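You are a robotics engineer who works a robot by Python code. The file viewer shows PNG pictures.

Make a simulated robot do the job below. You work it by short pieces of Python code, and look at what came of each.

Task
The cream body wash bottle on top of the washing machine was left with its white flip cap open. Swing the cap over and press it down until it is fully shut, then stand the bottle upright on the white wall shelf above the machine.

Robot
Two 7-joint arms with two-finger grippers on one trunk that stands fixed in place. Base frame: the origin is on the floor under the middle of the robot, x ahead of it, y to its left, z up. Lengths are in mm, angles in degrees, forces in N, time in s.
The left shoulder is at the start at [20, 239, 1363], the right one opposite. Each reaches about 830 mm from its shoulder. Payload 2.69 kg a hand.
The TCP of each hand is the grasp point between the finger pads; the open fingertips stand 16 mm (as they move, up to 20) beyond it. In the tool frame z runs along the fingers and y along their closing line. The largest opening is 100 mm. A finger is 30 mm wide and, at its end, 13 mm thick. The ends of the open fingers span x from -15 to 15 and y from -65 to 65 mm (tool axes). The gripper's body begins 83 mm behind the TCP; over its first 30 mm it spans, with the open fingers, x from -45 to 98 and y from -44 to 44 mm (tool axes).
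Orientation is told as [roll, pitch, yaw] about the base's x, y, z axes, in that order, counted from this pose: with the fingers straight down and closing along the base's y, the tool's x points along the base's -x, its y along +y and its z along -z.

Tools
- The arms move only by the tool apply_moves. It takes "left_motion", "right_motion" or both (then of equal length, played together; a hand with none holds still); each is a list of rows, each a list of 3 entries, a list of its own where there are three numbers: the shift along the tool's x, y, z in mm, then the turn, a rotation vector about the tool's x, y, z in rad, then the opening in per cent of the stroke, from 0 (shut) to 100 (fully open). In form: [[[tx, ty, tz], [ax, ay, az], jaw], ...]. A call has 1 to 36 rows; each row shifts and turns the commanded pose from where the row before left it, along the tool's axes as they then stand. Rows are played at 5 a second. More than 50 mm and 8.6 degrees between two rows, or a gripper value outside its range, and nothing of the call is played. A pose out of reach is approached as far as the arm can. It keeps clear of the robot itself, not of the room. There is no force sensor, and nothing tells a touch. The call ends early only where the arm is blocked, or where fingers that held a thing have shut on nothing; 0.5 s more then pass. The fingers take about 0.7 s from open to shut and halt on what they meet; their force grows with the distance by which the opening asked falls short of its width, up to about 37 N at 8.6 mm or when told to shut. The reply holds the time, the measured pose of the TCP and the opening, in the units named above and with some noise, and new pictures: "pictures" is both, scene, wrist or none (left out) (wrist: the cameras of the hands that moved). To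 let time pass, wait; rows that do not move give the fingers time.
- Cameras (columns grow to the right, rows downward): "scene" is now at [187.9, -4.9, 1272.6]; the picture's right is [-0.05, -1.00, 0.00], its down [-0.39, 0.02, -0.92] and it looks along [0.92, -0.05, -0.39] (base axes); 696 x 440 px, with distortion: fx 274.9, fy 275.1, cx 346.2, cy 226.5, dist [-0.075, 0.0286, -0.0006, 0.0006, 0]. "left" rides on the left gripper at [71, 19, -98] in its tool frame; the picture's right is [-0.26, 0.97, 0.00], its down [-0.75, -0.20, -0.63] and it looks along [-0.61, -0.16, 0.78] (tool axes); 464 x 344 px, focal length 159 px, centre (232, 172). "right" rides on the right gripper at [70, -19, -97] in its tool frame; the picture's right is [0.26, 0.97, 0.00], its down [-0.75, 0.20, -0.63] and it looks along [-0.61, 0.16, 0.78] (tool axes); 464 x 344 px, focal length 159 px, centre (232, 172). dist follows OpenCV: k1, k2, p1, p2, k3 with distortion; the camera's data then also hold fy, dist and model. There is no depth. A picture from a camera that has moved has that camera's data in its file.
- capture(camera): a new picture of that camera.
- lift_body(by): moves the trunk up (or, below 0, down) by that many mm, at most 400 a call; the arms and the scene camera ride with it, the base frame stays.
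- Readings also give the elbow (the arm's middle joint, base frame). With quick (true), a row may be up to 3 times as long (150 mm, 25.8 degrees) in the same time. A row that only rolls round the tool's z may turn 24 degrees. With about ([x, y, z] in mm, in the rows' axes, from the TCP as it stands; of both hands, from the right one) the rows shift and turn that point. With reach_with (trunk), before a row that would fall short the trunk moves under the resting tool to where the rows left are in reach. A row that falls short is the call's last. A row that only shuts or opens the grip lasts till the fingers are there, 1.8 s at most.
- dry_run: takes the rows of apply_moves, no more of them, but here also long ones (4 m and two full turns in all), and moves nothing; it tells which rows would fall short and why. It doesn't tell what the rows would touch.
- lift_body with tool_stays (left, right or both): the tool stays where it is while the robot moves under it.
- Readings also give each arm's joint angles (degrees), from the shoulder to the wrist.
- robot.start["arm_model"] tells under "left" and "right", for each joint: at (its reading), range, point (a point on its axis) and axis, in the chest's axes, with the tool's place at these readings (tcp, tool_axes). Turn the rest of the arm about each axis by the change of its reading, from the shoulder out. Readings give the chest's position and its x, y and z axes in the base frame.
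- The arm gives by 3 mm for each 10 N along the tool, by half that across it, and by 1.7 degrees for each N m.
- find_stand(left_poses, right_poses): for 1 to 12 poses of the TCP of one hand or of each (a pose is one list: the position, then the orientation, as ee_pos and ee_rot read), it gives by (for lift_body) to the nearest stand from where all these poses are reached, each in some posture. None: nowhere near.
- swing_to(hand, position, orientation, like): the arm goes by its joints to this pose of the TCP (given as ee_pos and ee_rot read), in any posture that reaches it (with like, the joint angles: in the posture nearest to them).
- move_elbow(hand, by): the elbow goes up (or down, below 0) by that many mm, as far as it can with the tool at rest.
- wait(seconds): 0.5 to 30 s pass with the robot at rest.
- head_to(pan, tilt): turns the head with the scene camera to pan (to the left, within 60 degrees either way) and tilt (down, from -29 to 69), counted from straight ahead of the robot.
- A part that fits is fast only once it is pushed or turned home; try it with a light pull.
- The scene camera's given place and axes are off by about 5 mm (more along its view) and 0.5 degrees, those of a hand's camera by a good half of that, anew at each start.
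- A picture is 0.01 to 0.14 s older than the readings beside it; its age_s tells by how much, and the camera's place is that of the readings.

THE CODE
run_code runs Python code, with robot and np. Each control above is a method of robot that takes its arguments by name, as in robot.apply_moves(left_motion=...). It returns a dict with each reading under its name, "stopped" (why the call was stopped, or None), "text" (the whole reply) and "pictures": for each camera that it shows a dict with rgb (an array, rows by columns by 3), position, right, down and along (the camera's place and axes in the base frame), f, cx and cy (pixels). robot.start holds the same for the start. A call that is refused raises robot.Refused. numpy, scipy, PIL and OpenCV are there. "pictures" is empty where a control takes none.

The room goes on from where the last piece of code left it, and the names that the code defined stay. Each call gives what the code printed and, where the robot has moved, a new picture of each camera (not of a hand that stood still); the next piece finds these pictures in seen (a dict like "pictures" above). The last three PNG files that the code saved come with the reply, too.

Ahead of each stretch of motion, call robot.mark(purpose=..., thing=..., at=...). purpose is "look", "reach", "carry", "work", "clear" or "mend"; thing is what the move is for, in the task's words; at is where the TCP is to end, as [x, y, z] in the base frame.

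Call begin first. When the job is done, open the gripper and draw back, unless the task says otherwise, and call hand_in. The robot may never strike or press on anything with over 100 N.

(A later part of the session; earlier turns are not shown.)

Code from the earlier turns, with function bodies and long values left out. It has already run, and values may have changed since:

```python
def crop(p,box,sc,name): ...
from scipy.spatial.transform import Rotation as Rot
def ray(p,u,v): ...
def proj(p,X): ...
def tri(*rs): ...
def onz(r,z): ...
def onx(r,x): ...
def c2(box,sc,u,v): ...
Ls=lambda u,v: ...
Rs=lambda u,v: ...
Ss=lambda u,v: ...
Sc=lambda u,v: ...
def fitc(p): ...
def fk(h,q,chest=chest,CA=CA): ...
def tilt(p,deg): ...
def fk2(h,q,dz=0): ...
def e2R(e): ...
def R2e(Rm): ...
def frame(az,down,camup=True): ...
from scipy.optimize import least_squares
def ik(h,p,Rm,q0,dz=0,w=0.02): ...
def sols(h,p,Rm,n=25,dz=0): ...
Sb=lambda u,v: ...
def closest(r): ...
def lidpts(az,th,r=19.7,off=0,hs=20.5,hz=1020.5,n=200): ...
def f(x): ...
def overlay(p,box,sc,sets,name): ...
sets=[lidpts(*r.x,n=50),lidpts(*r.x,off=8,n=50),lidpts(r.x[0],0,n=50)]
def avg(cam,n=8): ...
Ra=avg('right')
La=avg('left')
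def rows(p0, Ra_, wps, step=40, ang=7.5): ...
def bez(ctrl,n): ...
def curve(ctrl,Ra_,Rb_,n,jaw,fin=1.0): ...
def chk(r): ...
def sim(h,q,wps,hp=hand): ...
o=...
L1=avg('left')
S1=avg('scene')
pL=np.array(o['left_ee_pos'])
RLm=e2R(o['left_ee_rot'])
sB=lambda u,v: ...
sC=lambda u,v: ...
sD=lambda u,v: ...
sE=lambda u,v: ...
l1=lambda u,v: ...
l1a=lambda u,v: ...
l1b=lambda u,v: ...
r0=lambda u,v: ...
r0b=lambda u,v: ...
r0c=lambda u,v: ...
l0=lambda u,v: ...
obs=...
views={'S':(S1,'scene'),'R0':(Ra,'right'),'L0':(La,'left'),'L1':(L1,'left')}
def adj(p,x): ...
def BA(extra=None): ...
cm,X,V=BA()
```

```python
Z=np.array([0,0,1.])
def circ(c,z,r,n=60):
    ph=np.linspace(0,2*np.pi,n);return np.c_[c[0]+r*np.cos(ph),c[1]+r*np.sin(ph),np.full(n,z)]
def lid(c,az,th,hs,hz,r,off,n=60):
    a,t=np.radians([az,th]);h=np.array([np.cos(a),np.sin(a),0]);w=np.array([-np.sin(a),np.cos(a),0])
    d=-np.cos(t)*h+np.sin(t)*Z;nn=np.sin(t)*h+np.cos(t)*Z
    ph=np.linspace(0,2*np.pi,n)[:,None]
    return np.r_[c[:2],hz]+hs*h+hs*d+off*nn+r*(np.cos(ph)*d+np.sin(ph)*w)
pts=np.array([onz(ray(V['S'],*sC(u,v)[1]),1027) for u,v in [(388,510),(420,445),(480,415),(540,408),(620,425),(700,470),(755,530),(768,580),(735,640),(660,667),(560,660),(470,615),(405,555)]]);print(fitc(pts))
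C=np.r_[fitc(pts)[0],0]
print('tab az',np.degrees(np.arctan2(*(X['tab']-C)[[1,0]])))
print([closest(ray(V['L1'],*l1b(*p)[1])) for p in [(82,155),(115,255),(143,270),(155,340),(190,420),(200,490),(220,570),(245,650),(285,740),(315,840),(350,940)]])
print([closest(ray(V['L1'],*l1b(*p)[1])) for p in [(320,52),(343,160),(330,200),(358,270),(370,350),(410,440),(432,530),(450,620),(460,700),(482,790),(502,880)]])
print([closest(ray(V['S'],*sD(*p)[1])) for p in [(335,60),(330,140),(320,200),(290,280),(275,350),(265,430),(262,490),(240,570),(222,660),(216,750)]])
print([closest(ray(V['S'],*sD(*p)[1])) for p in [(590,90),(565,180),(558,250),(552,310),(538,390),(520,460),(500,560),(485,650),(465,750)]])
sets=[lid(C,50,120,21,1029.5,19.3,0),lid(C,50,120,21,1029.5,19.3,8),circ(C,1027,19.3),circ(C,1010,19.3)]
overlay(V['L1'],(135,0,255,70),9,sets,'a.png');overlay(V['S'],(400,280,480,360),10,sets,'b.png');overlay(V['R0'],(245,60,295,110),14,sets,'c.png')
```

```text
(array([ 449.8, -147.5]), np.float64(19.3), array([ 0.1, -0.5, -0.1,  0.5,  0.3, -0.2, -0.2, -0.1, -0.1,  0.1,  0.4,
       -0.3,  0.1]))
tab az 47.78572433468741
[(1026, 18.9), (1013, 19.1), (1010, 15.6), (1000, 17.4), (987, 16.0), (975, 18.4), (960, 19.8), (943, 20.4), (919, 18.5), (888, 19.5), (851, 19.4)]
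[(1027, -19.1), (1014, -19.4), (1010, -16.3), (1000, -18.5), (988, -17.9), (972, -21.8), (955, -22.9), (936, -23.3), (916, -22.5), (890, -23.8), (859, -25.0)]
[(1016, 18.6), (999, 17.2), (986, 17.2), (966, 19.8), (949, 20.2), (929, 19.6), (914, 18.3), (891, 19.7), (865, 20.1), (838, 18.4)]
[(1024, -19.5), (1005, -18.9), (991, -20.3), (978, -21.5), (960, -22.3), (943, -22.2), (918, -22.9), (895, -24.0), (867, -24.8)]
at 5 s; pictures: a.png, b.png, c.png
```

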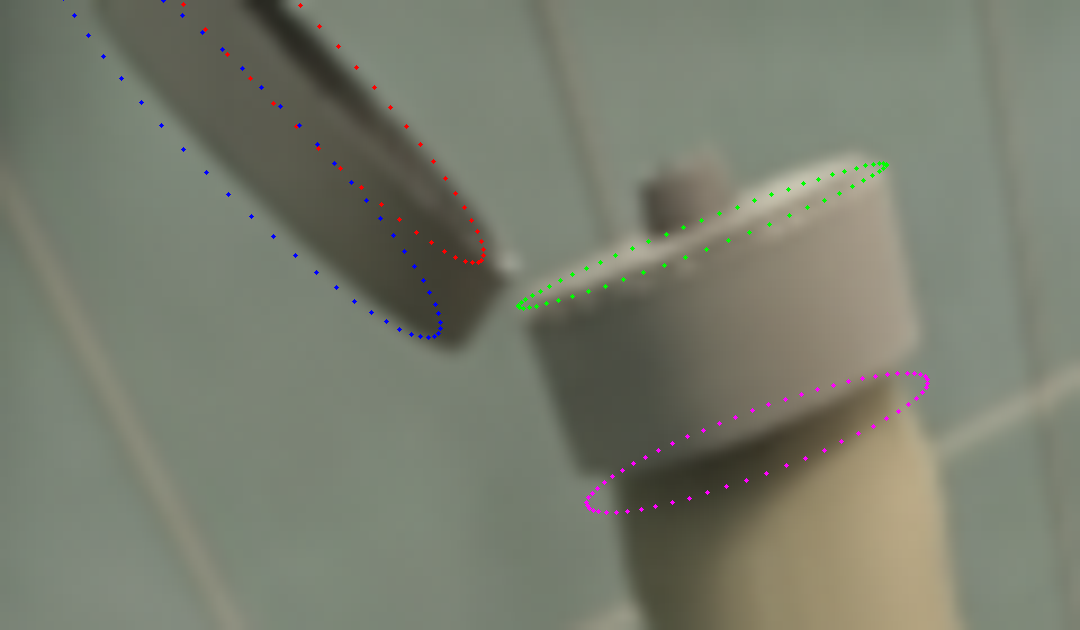

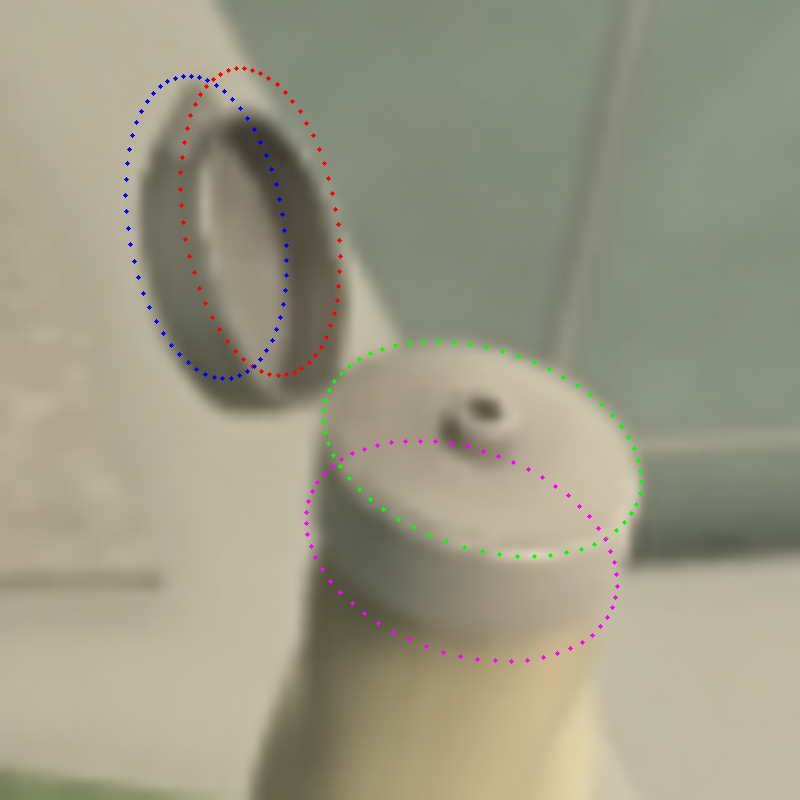

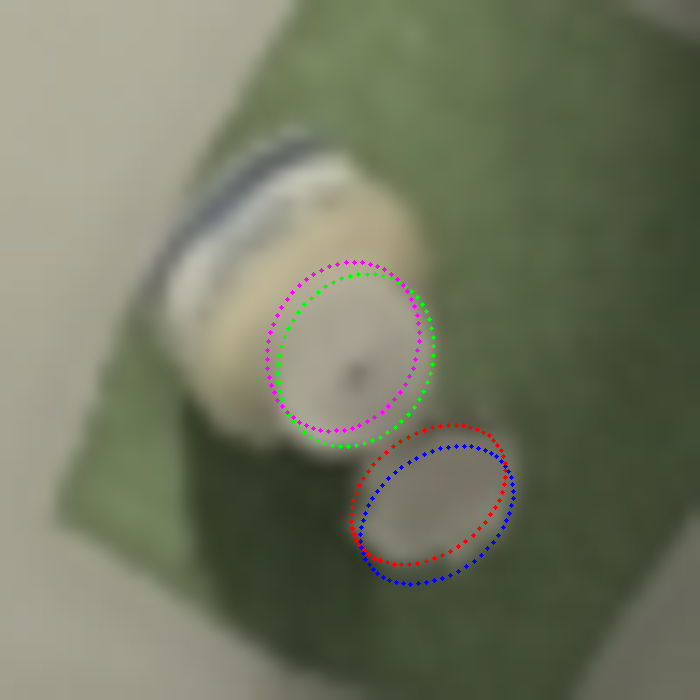

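```python
AZ=49.5;H=np.array([np.cos(np.radians(AZ)),np.sin(np.radians(AZ)),0]);W=np.array([H[1],-H[0],0])
RL=frame(AZ-90,8);RR=e2R([0,0,AZ]);G=np.array([448.8,-148.7,948])+2*W
def cur(h): return np.array(o[h+'_ee_pos']),e2R(o[h+'_ee_rot'])
pl,Rl=cur('left');pr,Rr=cur('right')
wl=curve([pl,G-50*RL[:,2],G],Rl,RL,8,100,fin=0.6)
wl=[(w[0],w[1],j,1) for w,j in zip(wl,[100,96,92,88,82,76,70,64])]+[(G,RL,56,1),(G,RL,47,1),(G,RL,37.5,1)]
B0=C+76*H+[0,0,1056]
wr=curve([pr,[480,-170,1400],B0+[0,0,170],B0],Rr,RR,18,0,fin=0.8)
wr=[(w[0],w[1],max(0,100-12.5*(i+1)),1) for i,w in enumerate(wr)]
wl+=[(G,RL,37.5,1)]*(len(wr)-len(wl))
rl=rows(pl,Rl,wl);rr=rows(pr,Rr,wr);chk(rl);chk(rr)
shut=np.array([[x,y,z] for x in (-15,15) for y in (-13,13) for z in (20,0,-20)])
sim('right',o['right_joint angles'],wr,shut)
d=robot.dry_run(left_motion=rl,right_motion=rr)['text'];print(d)
if 'every row' in d:
    robot.mark(purpose='reach',thing='cream body wash bottle',at=G.tolist())
    o=robot.apply_moves(left_motion=rl,right_motion=rr,pictures='both');print(o['text']);print(G,B0)
```

```text
18 rows; max 17.8 0.3
18 rows; max 33.4 3.8
[ 448. -281. 1538.] [ 162.   18.   24.   64.  -25. -104.   11.] el [ 170. -329. 1646.] wr [ 448. -281. 1743.] 0.0 clear 485
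[ 452. -266. 1518.] [ 162.   18.   25.   68.  -25. -100.   10.] el [ 171. -329. 1646.] wr [ 453. -266. 1723.] 0.0 clear 462
[ 458. -246. 1492.] [161.  18.  26.  73. -25. -95.  10.] el [ 175. -327. 1644.] wr [ 458. -246. 1697.] 0.0 clear 430
[ 463. -228. 1464.] [159.  18.  28.  78. -25. -90.   9.] el [ 182. -325. 1642.] wr [ 463. -228. 1669.] 0.0 clear 399
[ 468. -210. 1437.] [158.  17.  29.  81. -26. -86.   8.] el [ 191. -322. 1638.] wr [ 468. -210. 1642.] 0.0 clear 368
[ 472. -193. 1408.] [155.  17.  30.  84. -27. -81.   7.] el [ 202. -317. 1633.] wr [ 473. -193. 1613.] 0.0 clear 337
[ 477. -177. 1379.] [153.  16.  31.  87. -28. -77.   6.] el [ 214. -312. 1627.] wr [ 477. -177. 1584.] 0.0 clear 306
[ 481. -162. 1349.] [150.  15.  32.  89. -29. -72.   5.] el [ 227. -306. 1620.] wr [ 481. -162. 1554.] 0.0 clear 275
[ 484. -149. 1319.] [147.  14.  33.  91. -30. -68.   4.] el [ 241. -299. 1611.] wr [ 485. -149. 1524.] 0.0 clear 244
[ 488. -136. 1289.] [144.  12.  33.  92. -32. -64.   2.] el [ 256. -292. 1600.] wr [ 488. -136. 1494.] 0.0 clear 213
[ 490. -125. 1257.] [140.  11.  34.  92. -34. -60.   1.] el [ 271. -284. 1588.] wr [ 491. -125. 1462.] 0.0 clear 181
[ 493. -115. 1225.] [137.  10.  34.  93. -36. -57.  -1.] el [ 286. -276. 1574.] wr [ 493. -115. 1430.] 0.0 clear 149
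[ 495. -106. 1193.] [133.   8.  34.  92. -38. -53.  -2.] el [ 300. -268. 1557.] wr [ 495. -106. 1398.] 0.0 clear 117
[ 497.  -99. 1161.] [129.   7.  33.  92. -40. -50.  -4.] el [ 314. -259. 1540.] wr [ 497.  -99. 1366.] 0.0 clear 86
[ 498.  -94. 1128.] [125.   5.  32.  91. -41. -47.  -3.] el [ 325. -249. 1521.] wr [ 498.  -94. 1333.] 0.0 clear 55
[ 499.  -91. 1094.] [121.   3.  30.  89. -42. -43.  -2.] el [ 336. -240. 1501.] wr [ 499.  -91. 1299.] 0.0 clear 27
[ 499.  -90. 1069.] [118.   2.  29.  88. -43. -41.  -1.] el [ 343. -234. 1485.] wr [ 499.  -90. 1274.] 0.0 clear 15
[ 499.  -90. 1056.] [116.   1.  29.  87. -44. -40.  -1.] el [ 347. -231. 1476.] wr [ 499.  -90. 1261.] 0.0 clear 16
every row is in reach
clock: 10.1
left_ee_pos: [448.7, -151.2, 948.9]
left_ee_rot: [1.1, 81.7, 141.0]
left_grip_width: 38.1
left_joint angles: [44.2, 5.5, 75.1, 75.8, -56.8, 47.4, 116.0]
left_elbow: [239.1, 240.1, 1123.9]
right_ee_pos: [500.2, -90.1, 1055.8]
right_ee_rot: [-0.1, 0.1, 49.3]
right_grip_width: 0.0
right_joint angles: [116.3, 0.6, 28.1, 87.0, -42.6, -39.7, -1.7]
right_elbow: [320.7, -230.9, 1482.8]
left joints allow a turn about the tool's z of: [210.0, -90.0]
right joints allow a turn about the tool's z of: [130.0, -180.0]
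trunk travel left (down, up): [-590.0, 100.0]
chest position: [23.8, 0.4, 1361.8]
chest axes: [[0.9999, -0.0001, -0.0173], [0.0001, 1.0, 0.0], [0.0173, 0.0, 0.9999]]
head pan, tilt: [-2.9, 22.1]
[ 450.32081193 -149.9988961   948.        ] [ 499.15805167  -89.70914661 1056.        ]
at 10 s; pictures: scene, right, left
```

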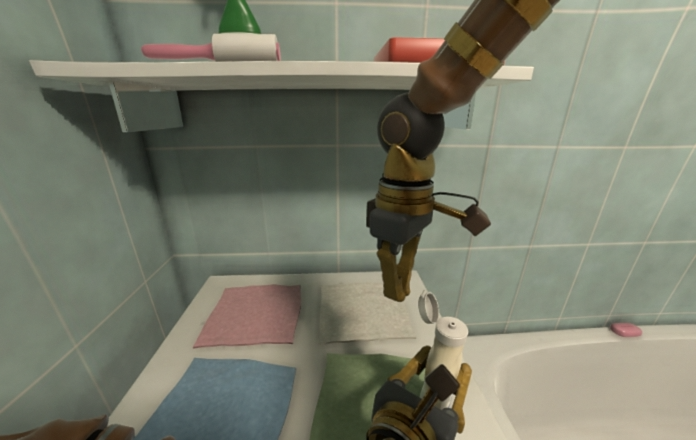

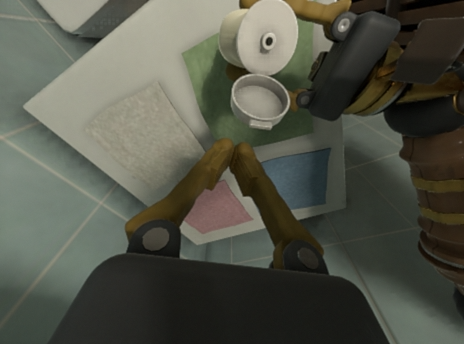

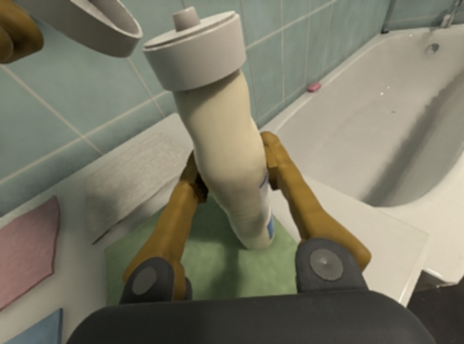

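```python
L2=avg('left');S2=avg('scene');R2=avg('right')
crop(L2,(0,0,270,110),5,'a.png');crop(S2,(370,260,480,360),9,'b.png');crop(R2,(190,0,320,180),6,'c.png')
```

```text
at 10 s; pictures: a.png, b.png, c.png
```

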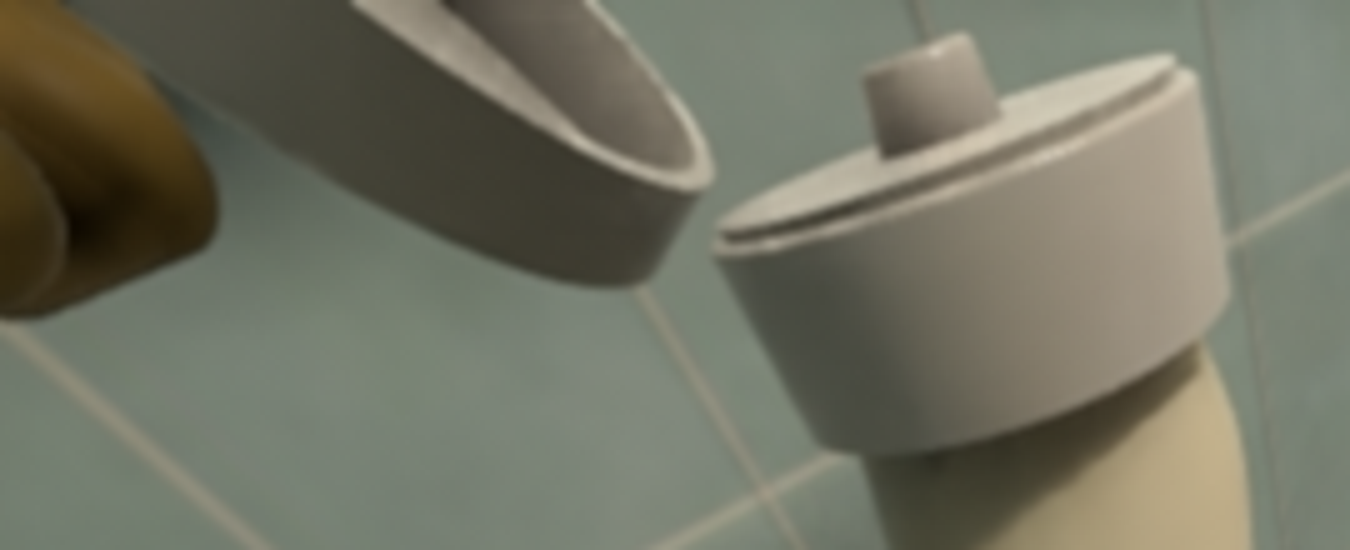

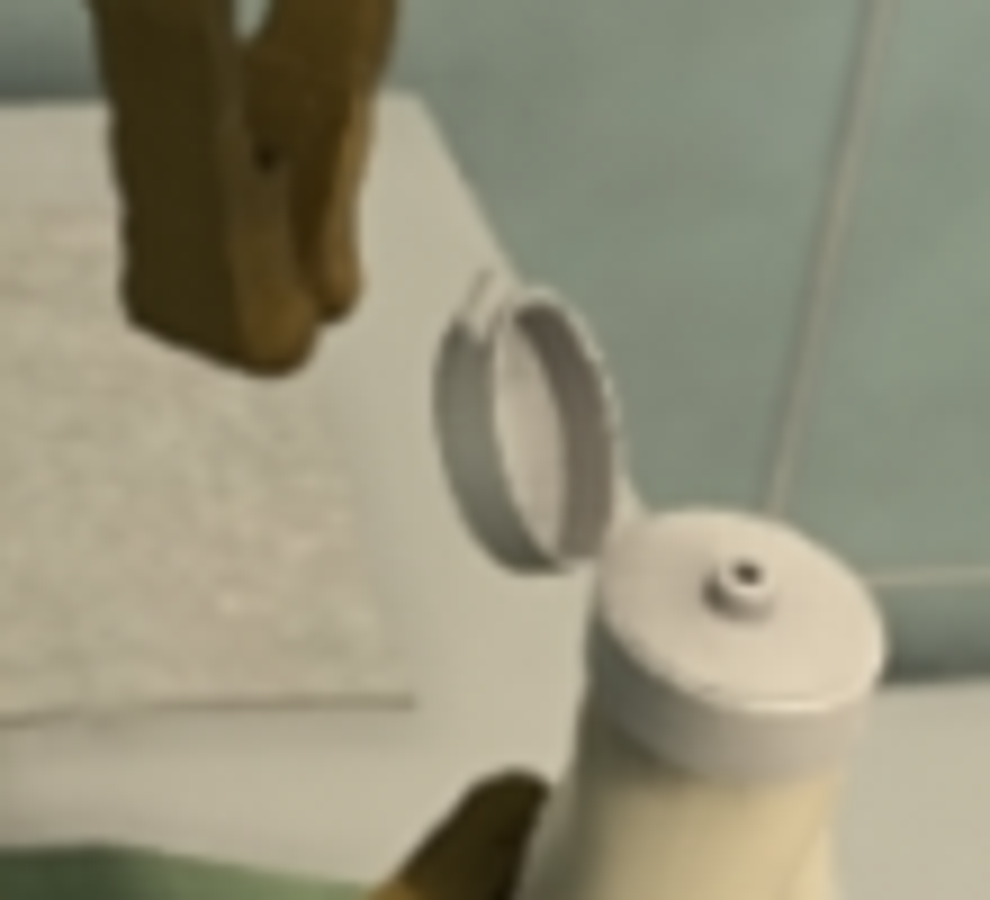

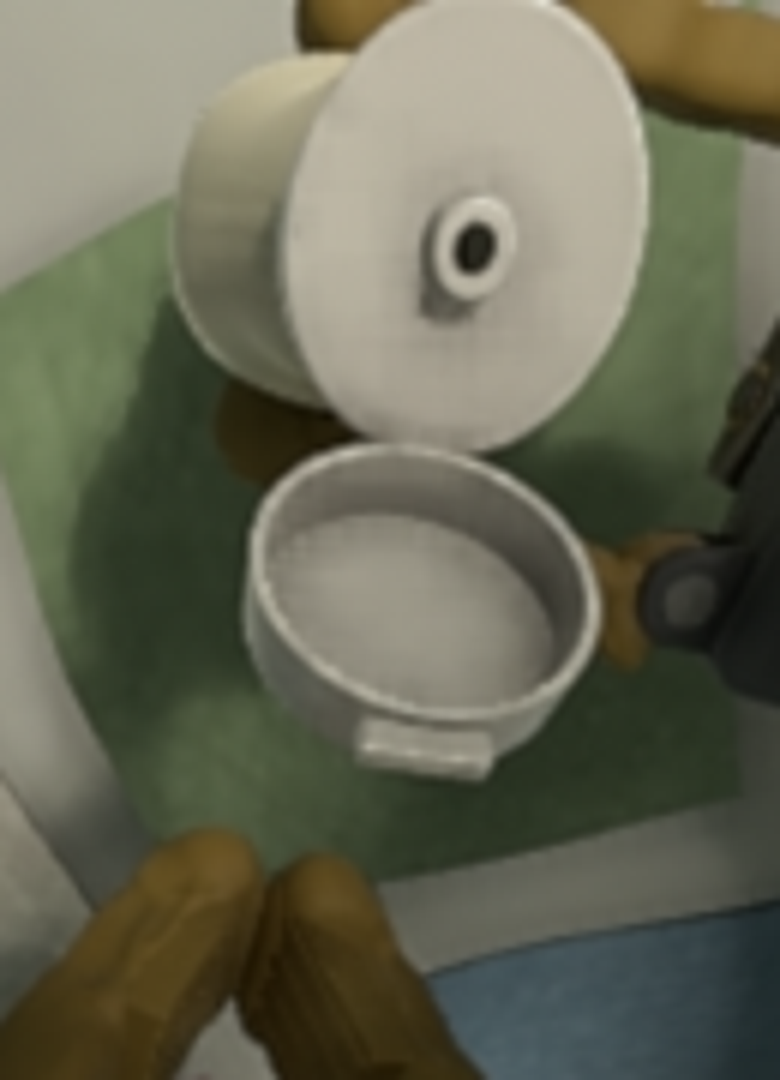

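```python
views.update({'L2':(L2,'left'),'R2':(R2,'right'),'S2':(S2,'scene')})
l2=lambda u,v:('L2',c2((0,0),5,u,v));s2=lambda u,v:('S2',c2((370,260),9,u,v));r2=lambda u,v:('R2',c2((190,0),6,u,v))
obs['noz2']=[l2(917,54),s2(746,572),r2(475,247)]
obs['tab2a']=[s2(487,271),r2(360,759)]
obs['tab2b']=[s2(466,316),r2(487,773)]
obs['blueFR'].append(('R2',(252.5,146.5)))if False else None
obs['machFR'].append(('R2',(22,106)))
obs['soap'].append(('L2',(313.5,86.5)))
cm,X,V=BA()
C=np.r_[X['noz2'][:2],0];tb=(X['tab2a']+X['tab2b'])/2
print('tab az',np.degrees(np.arctan2(*(tb-C)[[1,0]])))
rimR=np.array([r2(*p)[1] for p in [(250,545),(275,480),(330,450),(400,441),(480,457),(550,500),(592,560),(600,620),(570,685),(510,718),(440,724),(350,697),(275,625)]])
deckR=np.array([r2(*p)[1] for p in [(278,260),(295,160),(350,60),(420,5),(570,12),(630,85),(652,190),(625,300),(560,400),(480,447),(350,425),(295,345)]])
def f(x):
    q=proj(V['R2'],lid(C,x[0],x[1],x[2],x[3],19.3,0,3000));return np.r_[np.linalg.norm(rimR[:,None]-q[None],axis=2).min(1),(x[3]-X['noz2'][2]+5)*.5]
r=least_squares(f,[50,118,20,1028],diff_step=1e-4);print(r.x,r.fun.round(2))
zd=X['noz2'][2]-5
print(fitc(np.array([onz(ray(V['R2'],*p),zd) for p in deckR])))
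pr,Rr=cur('right')
tips=pr+np.array([[x,y,20] for x in np.linspace(-15,15,7) for y in (-6.5,6.5)])@Rr.T
sets=[lid(C,*r.x,19.3,0),lid(C,*r.x,19.3,7.5),circ(C,zd,18.3),circ(C,zd-15,19.3),tips]
overlay(V['L2'],(0,0,270,110),5,sets,'a.png');overlay(V['S2'],(370,260,480,360),9,sets,'b.png');overlay(V['R2'],(190,0,320,180),6,sets,'c.png')
```

```text
scene [-2.06 -1.16  3.33  0.49  0.46  0.22 -0.53]
left [-1.99 -0.37  3.46 -0.04 -0.36 -0.14 -0.53]
right [ 1.89  0.24 -7.22 -0.13 -0.11 -0.07 -0.53]
noz [ 451.4 -147.5 1032.3] [1.9 1.2 1.9] [0.1, 0.3, 0.4, 0.1]
tab [ 479.5 -114.9 1063.9] [2.6 1.3 2.6] [0.1, 0.4]
pinkFR [795.9  81.  857.4] [4.1 1.3 3.1] [0.2, 0.1, 0.2, 0.1]
pinkNR [604.9  79.5 852.6] [3.2 1.3 3. ] [0.3, 0.1, 0.3, 0.4]
pinkNL [602.3 275.5 849.9] [3.7 2.4 4.2] [0.1, 0.1, 0.1]
pinkFL [790.6 273.  858.7] [4.3 2.4 3.2] [0.4, 0.3, 0.1]
blueFR [540.9  65.8 856.9] [2.9 1.2 3. ] [0.4, 0.3, 0.4, 0.0]
blueFL [567.4 256.7 859.3] [3.5 2.3 4.1] [0.1, 0.2, 0.2]
greenFL [569.7   9.9 857.7] [3.  1.1 3.1] [0.1, 0.2, 0.2, 0.7]
greenNR [ 348.1 -150.8  852.7] [2.  1.8 3.4] [0.1, 0.3, 0.1]
greenNL [378.7  41.4 853.3] [2.5 2.2 6.9] [0.1, 0.1]
beigeNR [ 603.6 -169.1  852.7] [5.  2.3 4.2] [0.1, 0.1]
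machFR [ 863.6 -247.7  848.9] [4.7 1.8 3.3] [0.2, 0.1, 0.5, 0.5, 0.3]
soap [  861.7 -1059.5   564.5] [5.4 7.8 6.8] [0.2, 0.4, 0.0, 1.1]
tile1 [887.4 -22.3 903.1] [6.1 1.4 3.2] [0.5, 0.2, 0.4]
tile2 [ 894.3 -220.3  900.2] [5.2 2.1 3.1] [0.1, 0.2, 0.3]
labelT [ 417.9 -140.3  960.4] [2.2 1.6 2.3] [0.0, 0.0]
labelB [ 416.4 -141.7  873.8] [3.2 2.4 4.7] [0.1, 0.2]
labelM [ 418.8 -142.1  903.2] [2.8 2.1 3.5] [0.1, 0.1]
shelfR [ 653.4 -326.1 1345.1] [3.1 2.1 2.1] [0.3, 0.7]
shelfL [ 658.9  425.5 1347.3] [3.1 2.7 2.2] [0.1, 1.3, 0.4]
redFL [ 692.2 -102.2 1385.5] [2.8 1.6 2. ] [0.1, 0.1]
noz2 [ 444.6 -150.1 1034.3] [1.7 1.2 1.9] [0.0, 0.2, 0.0]
tab2a [ 472.7 -118.3 1065.9] [1.7 1.2 1.9] [0.2, 0.1]
tab2b [ 461.4 -111.6 1066.8] [1.7 1.2 1.9] [0.2, 0.1]
tab az 57.362658581516456
[  56.87666691  121.9565942    18.11947882 1032.45381821] [0.33 1.17 0.25 0.21 0.14 0.09 0.24 0.32 0.79 0.52 0.23 0.05 0.61 1.6 ]
(array([ 445.1, -150.3]), np.float64(19.1), array([ 0.3, -0. , -0.2, -0.3, -0.1,  0.2,  0.5, -0.1, -0.2, -0.3,  0.2,
        0.1]))
at 10 s; pictures: a.png, b.png, c.png
```

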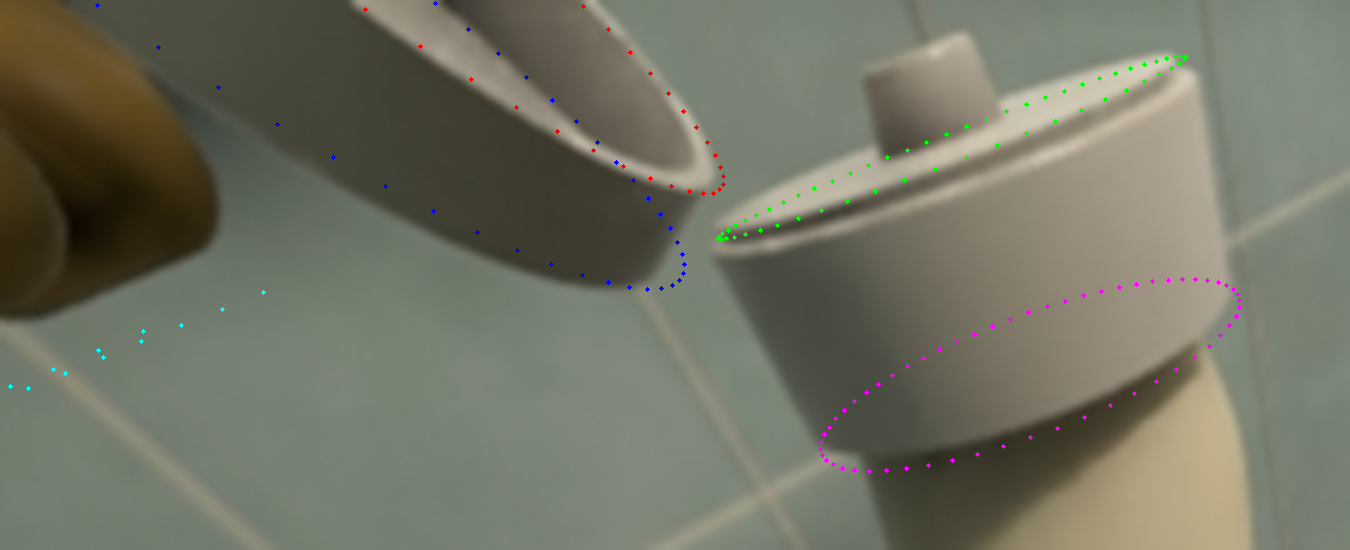

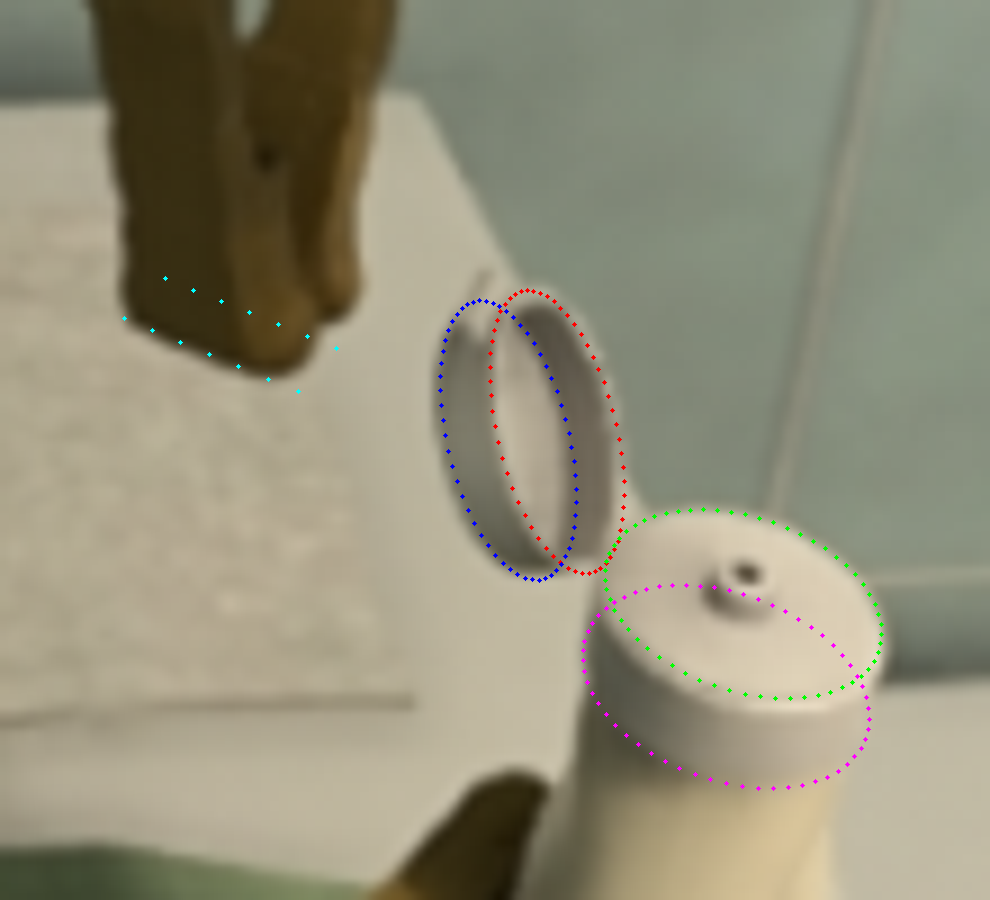

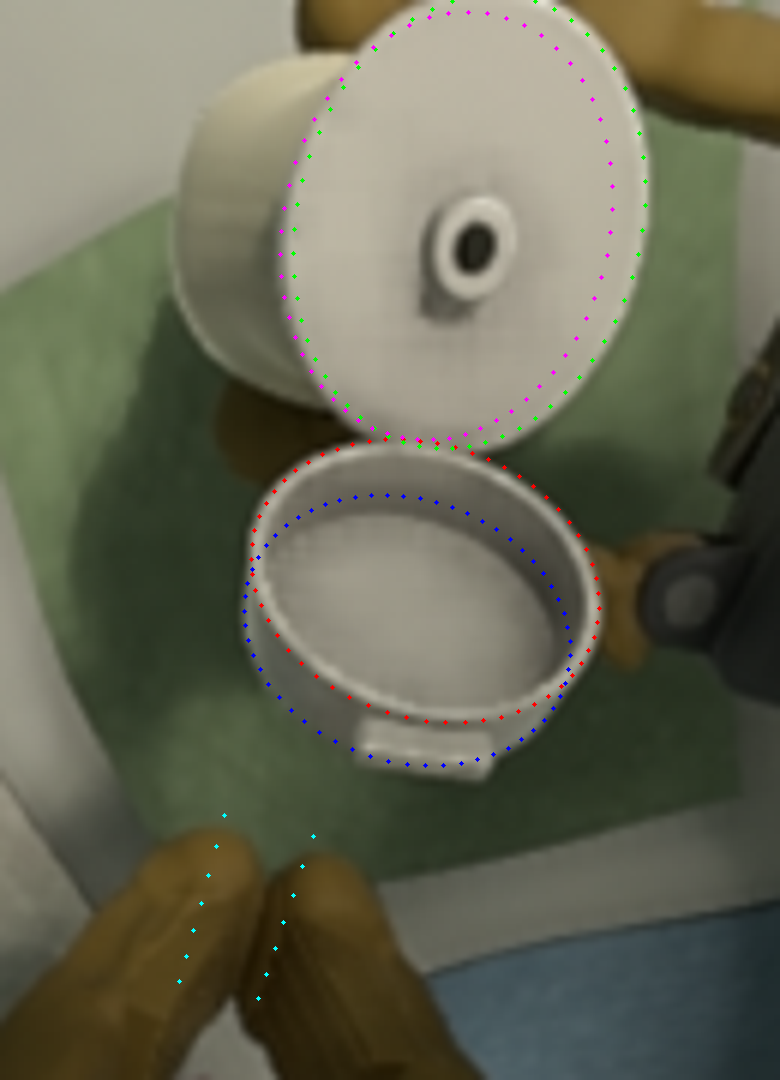

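```python
C=np.array([444.8,-150.2,0]);AZ2=56.5;H=np.array([np.cos(np.radians(AZ2)),np.sin(np.radians(AZ2)),0]);W=np.array([H[1],-H[0],0])
RR=e2R([0,0,AZ2]);pr,Rr=cur('right')
arc=[(70,1057),(61,1058.5),(52,1060.5),(43,1063),(35,1066.5),(27,1068.5),(19,1068.5),(11,1066.5),(4,1063.5),(-2,1060)]
wr=[(C+a*H+[0,0,z],RR if i else e2R([0,0,53]),0,1) for i,(a,z) in enumerate(arc)]
rr=rows(pr,Rr,wr);chk(rr)
rl=[[[0,0,0],[0,0,0],33.0]]*len(rr)
robot.mark(purpose='work',thing='white flip cap',at=wr[-1][0].tolist())
o=robot.apply_moves(left_motion=rl,right_motion=rr,pictures='both');print(o['text']);print(wr[-1][0])
L3=avg('left');S3=avg('scene');R3=avg('right')
crop(L3,(100,0,300,120),5,'a.png');crop(S3,(400,270,510,370),9,'b.png');crop(R3,(170,80,300,200),7,'c.png')
```

```text
10 rows; max 16.9 3.7
clock: 12.6
left_ee_pos: [448.5, -151.5, 949.0]
left_ee_rot: [1.2, 81.7, 140.8]
left_grip_width: 38.1
left_joint angles: [44.2, 5.5, 75.1, 75.9, -56.4, 47.4, 115.7]
left_elbow: [239.1, 240.1, 1123.9]
right_ee_pos: [444.7, -152.3, 1059.3]
right_ee_rot: [0.0, -0.1, 56.4]
right_grip_width: 0.0
right_joint angles: [124.6, 6.5, 21.4, 106.1, -48.9, -28.8, -4.2]
right_elbow: [299.6, -263.4, 1523.1]
left joints allow a turn about the tool's z of: [210.0, -90.0]
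right joints allow a turn about the tool's z of: [170.0, -180.0]
trunk travel left (down, up): [-590.0, 100.0]
chest position: [23.9, 0.3, 1361.8]
chest axes: [[0.9998, 0.0, -0.0174], [0.0, 1.0, 0.0], [0.0174, 0.0, 0.9998]]
head pan, tilt: [-2.9, 22.1]
[ 443.69612603 -151.86777164 1060.        ]
at 13 s; pictures: scene, right, a.png, b.png, c.png
```

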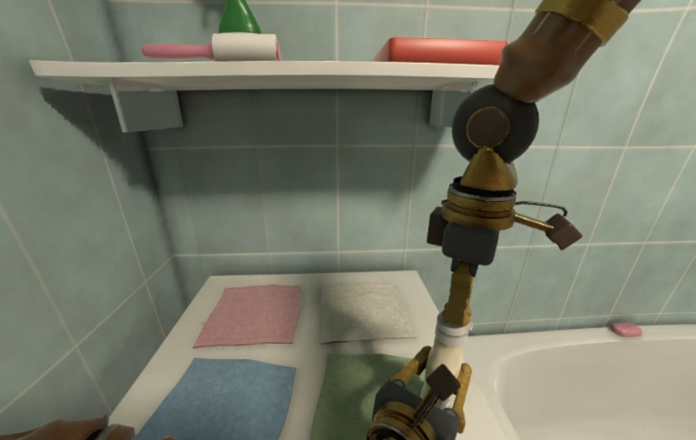

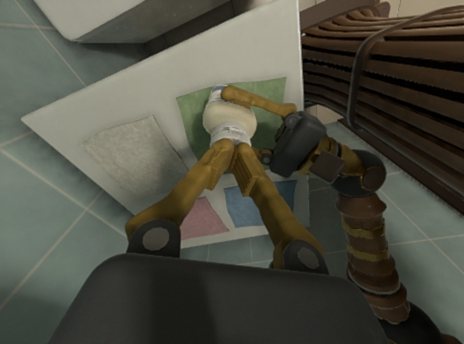

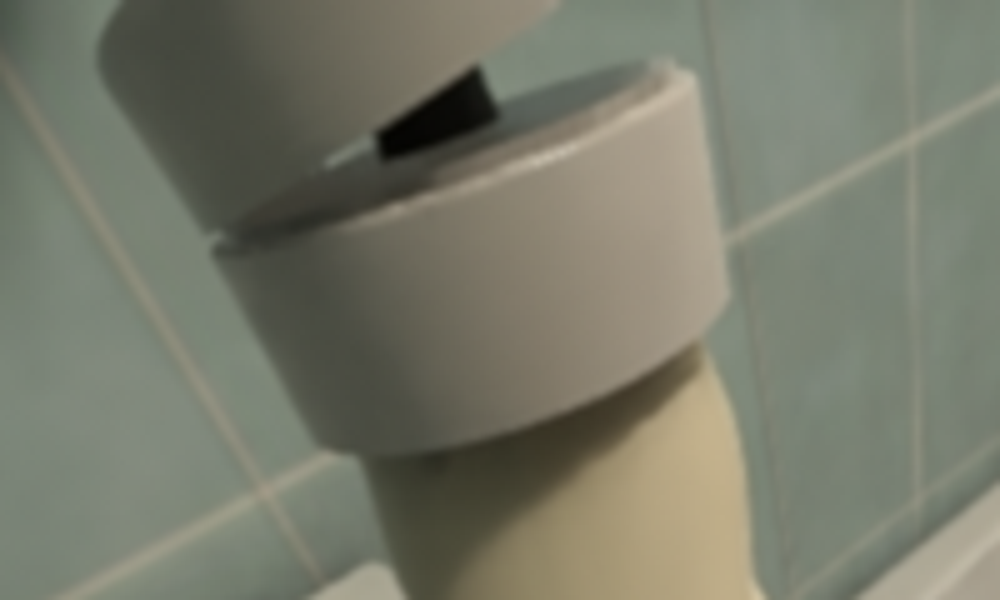

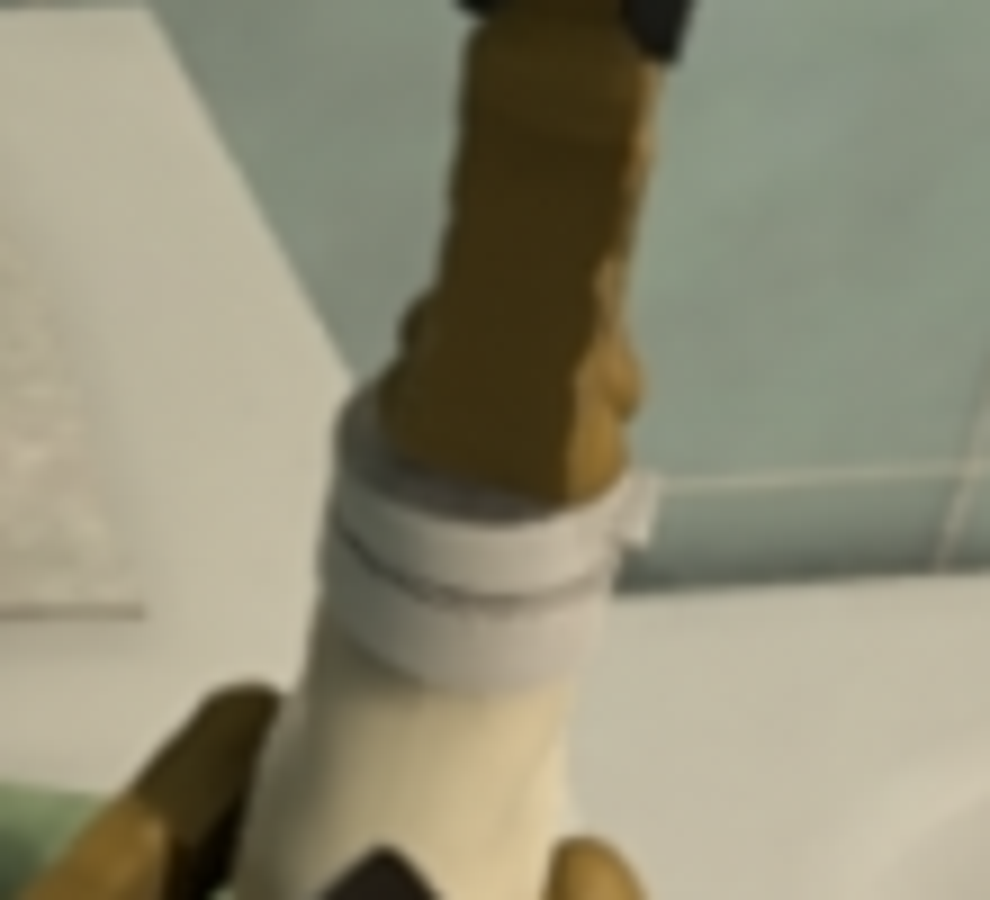

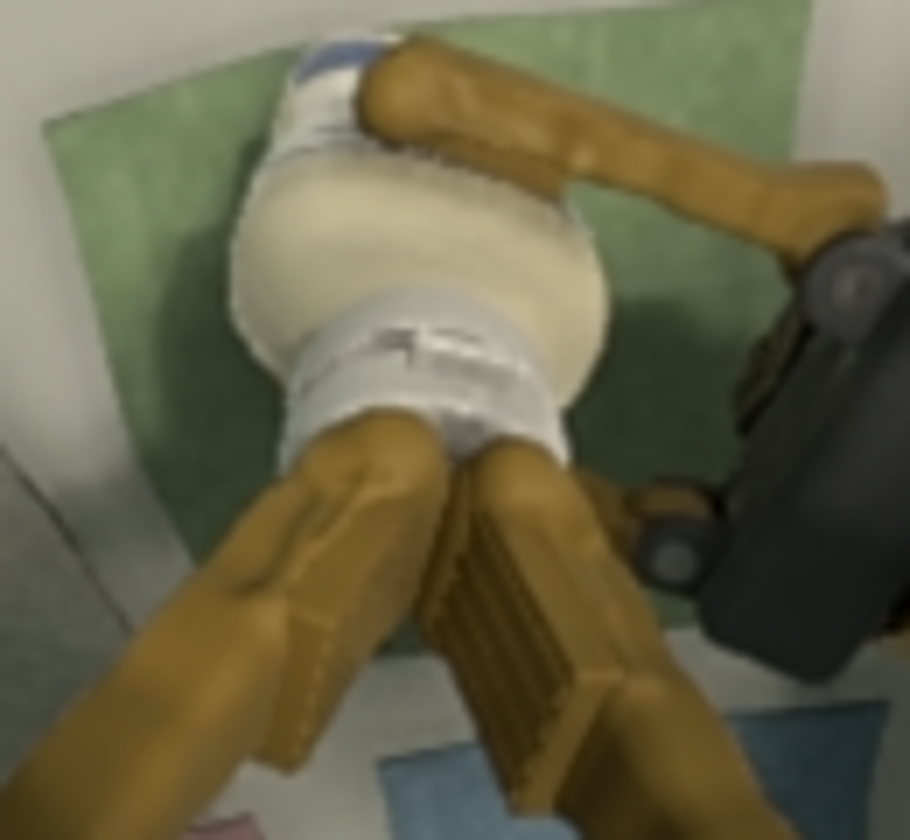

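```python
pr,Rr=cur('right')
robot.mark(purpose='work',thing='white flip cap',at=(pr+Rr@[2,0,13]).tolist())
o=robot.apply_moves(right_motion=[[[1.5,0,4],[0,0,0],0],[[0.5,0,3.5],[0,0,0],0],[[0,0,3],[0,0,0],0],[[0,0,2.5],[0,0,0],0]],pictures='both');print(o['text'])
L4=avg('left');S4=avg('scene');R4=avg('right')
crop(L4,(100,0,300,120),5,'a.png');crop(S4,(400,270,510,370),9,'b.png');crop(R4,(170,80,300,200),7,'c.png')
```

```text
clock: 13.6
left_ee_pos: [448.6, -150.7, 947.8]
left_ee_rot: [1.6, 81.3, 141.3]
left_grip_width: 38.1
left_joint angles: [44.2, 5.4, 75.1, 75.5, -56.3, 47.2, 115.9]
left_elbow: [239.1, 240.1, 1123.9]
right_ee_pos: [443.9, -153.4, 1053.6]
right_ee_rot: [-0.4, -0.1, 56.5]
right_grip_width: 0.0
right_joint angles: [123.7, 6.1, 20.7, 105.9, -49.3, -27.6, -4.0]
right_elbow: [301.3, -263.7, 1516.8]
right joints allow a turn about the tool's z of: [180.0, -180.0]
trunk travel left (down, up): [-590.0, 100.0]
chest position: [23.2, 0.6, 1362.0]
chest axes: [[0.9999, 0.0, -0.0169], [0.0, 1.0, -0.0002], [0.0169, 0.0002, 0.9999]]
head pan, tilt: [-2.9, 22.1]
at 14 s; pictures: scene, right, a.png, b.png, c.png
```

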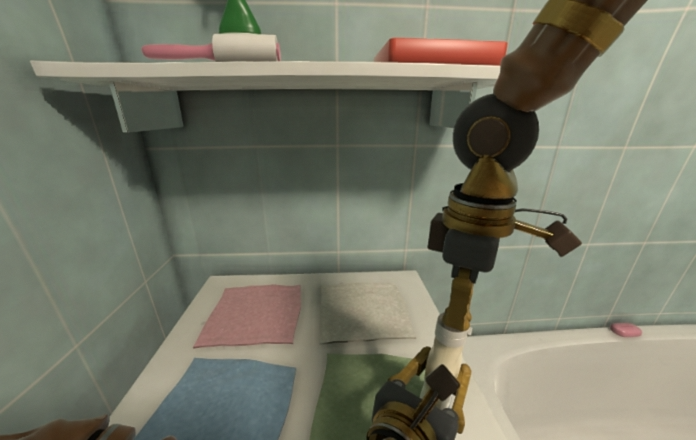

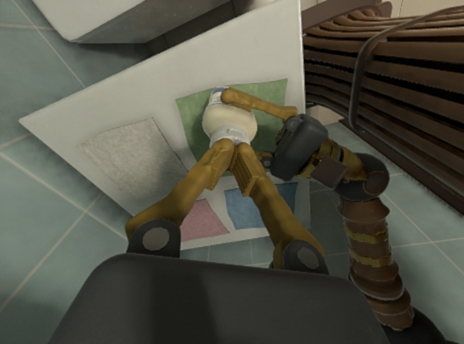

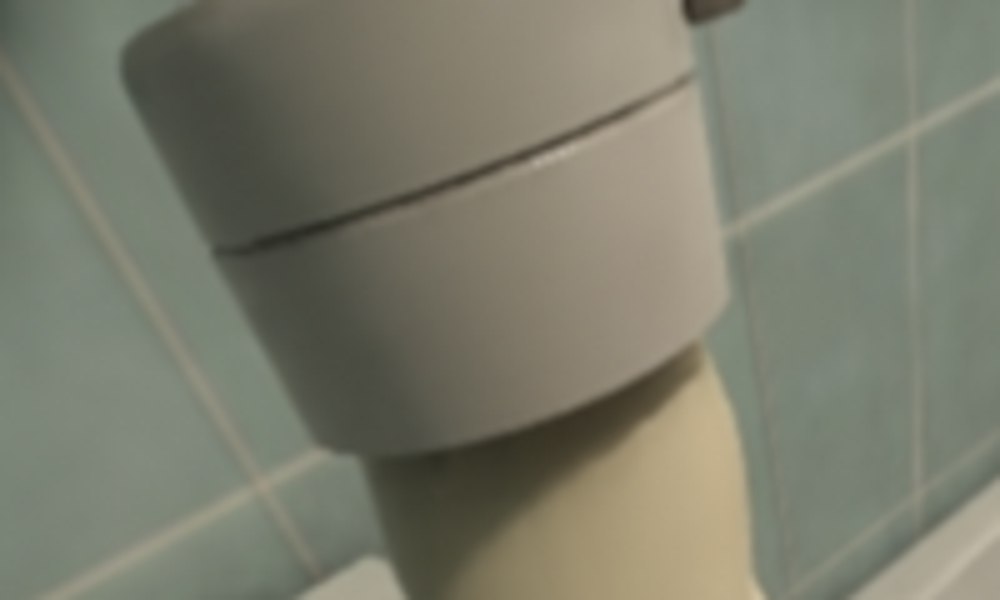

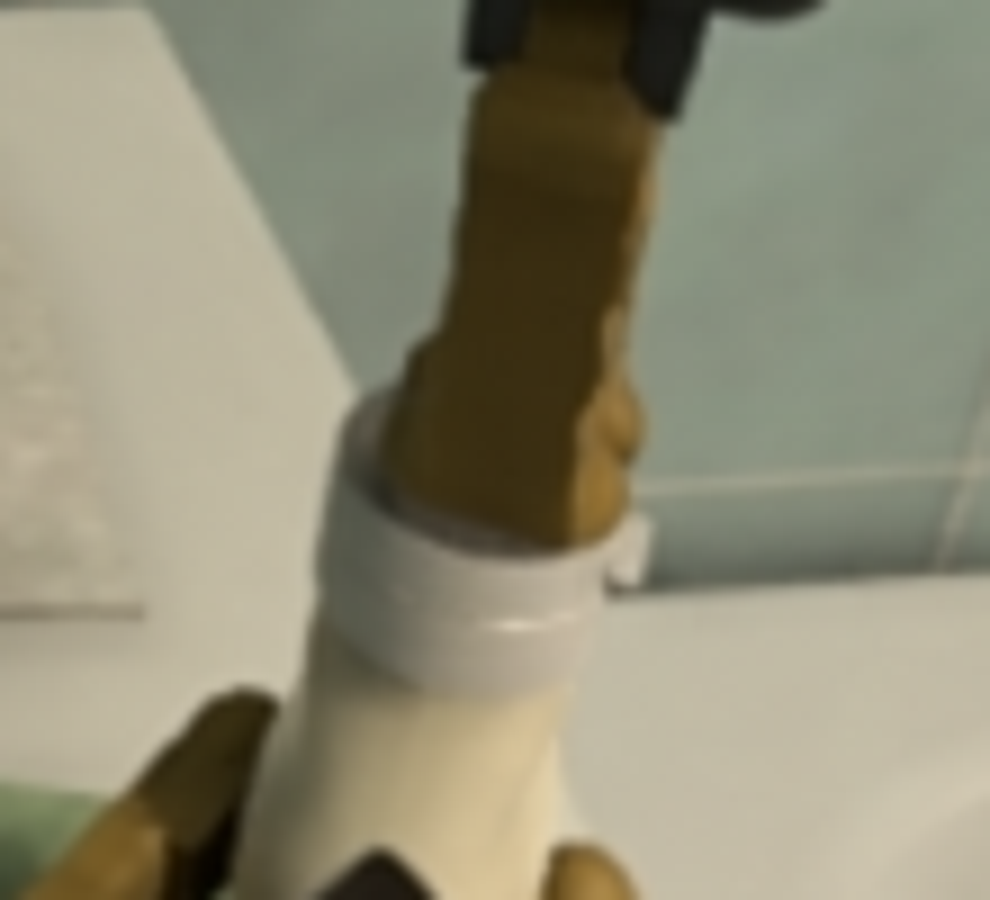

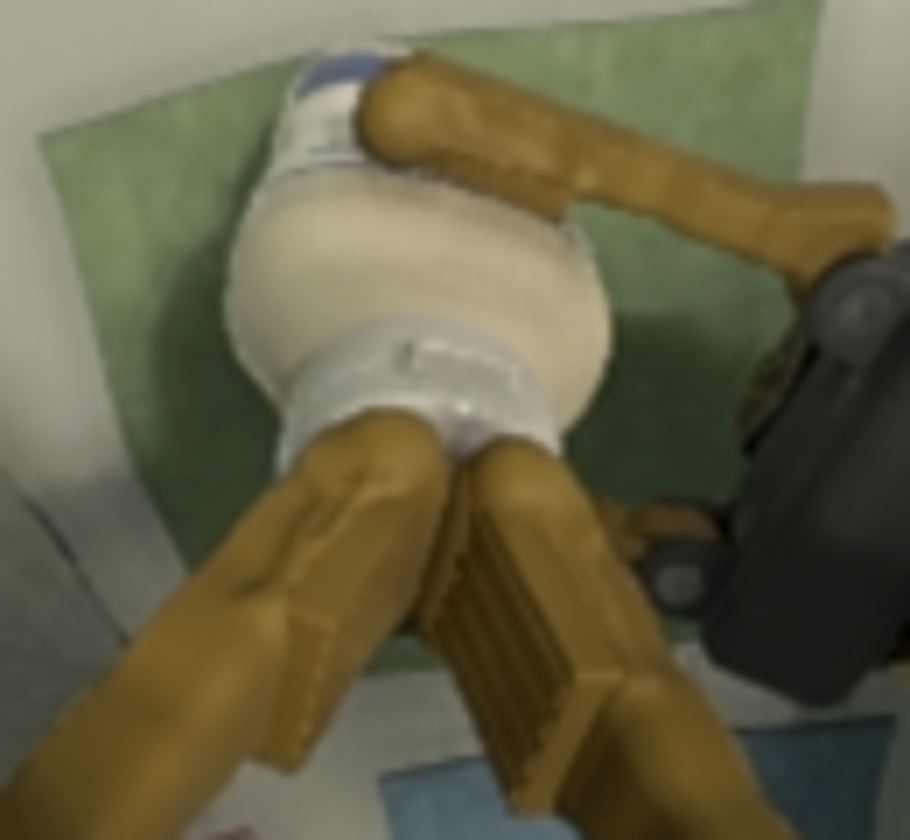

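```python
pr,Rr=cur('right');pr=pr-[0,0,7]
PK=np.array([430,-350,1160.])
wr=curve([pr,pr+[0,0,100],PK],RR,RR,9,0)
rr=rows(pr,RR,wr);chk(rr);print([w[0].round(0) for w in wr[:3]])
d=robot.dry_run(right_motion=rr)['text'];print(d)
if 'every row' in d:
    robot.mark(purpose='clear',thing='white flip cap',at=PK.tolist())
    o=robot.apply_moves(right_motion=rr,pictures='both');print(o['text'])
L5=avg('left');S5=avg('scene');R5=avg('right')
crop(L5,(100,0,300,120),5,'a.png');crop(S5,(400,290,510,400),8,'b.png');crop(R5,(0,0,464,344),3,'c.png')
```

```text
9 rows; max 34.3 0.0
[array([ 444., -154., 1060.]), array([ 443., -162., 1085.]), array([ 442., -183., 1111.])]
every row is in reach
clock: 15.8
left_ee_pos: [449.6, -151.4, 949.2]
left_ee_rot: [1.4, 81.6, 141.2]
left_grip_width: 38.1
left_joint angles: [44.3, 5.5, 75.1, 76.0, -56.4, 47.4, 115.7]
left_elbow: [241.9, 242.3, 1126.5]
right_ee_pos: [430.2, -350.7, 1161.9]
right_ee_rot: [-0.2, -0.4, 56.5]
right_grip_width: 0.0
right_joint angles: [146.4, 38.2, 9.0, 110.5, -53.5, -47.1, -29.7]
right_elbow: [183.8, -435.2, 1559.3]
right joints allow a turn about the tool's z of: [280.0, -150.0]
trunk travel left (down, up): [-590.0, 100.0]
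chest position: [23.9, 0.4, 1361.5]
chest axes: [[0.9998, 0.0, -0.0174], [0.0, 1.0, 0.0], [0.0174, 0.0, 0.9998]]
head pan, tilt: [-2.9, 22.1]
at 16 s; pictures: scene, right, a.png, b.png, c.png
```

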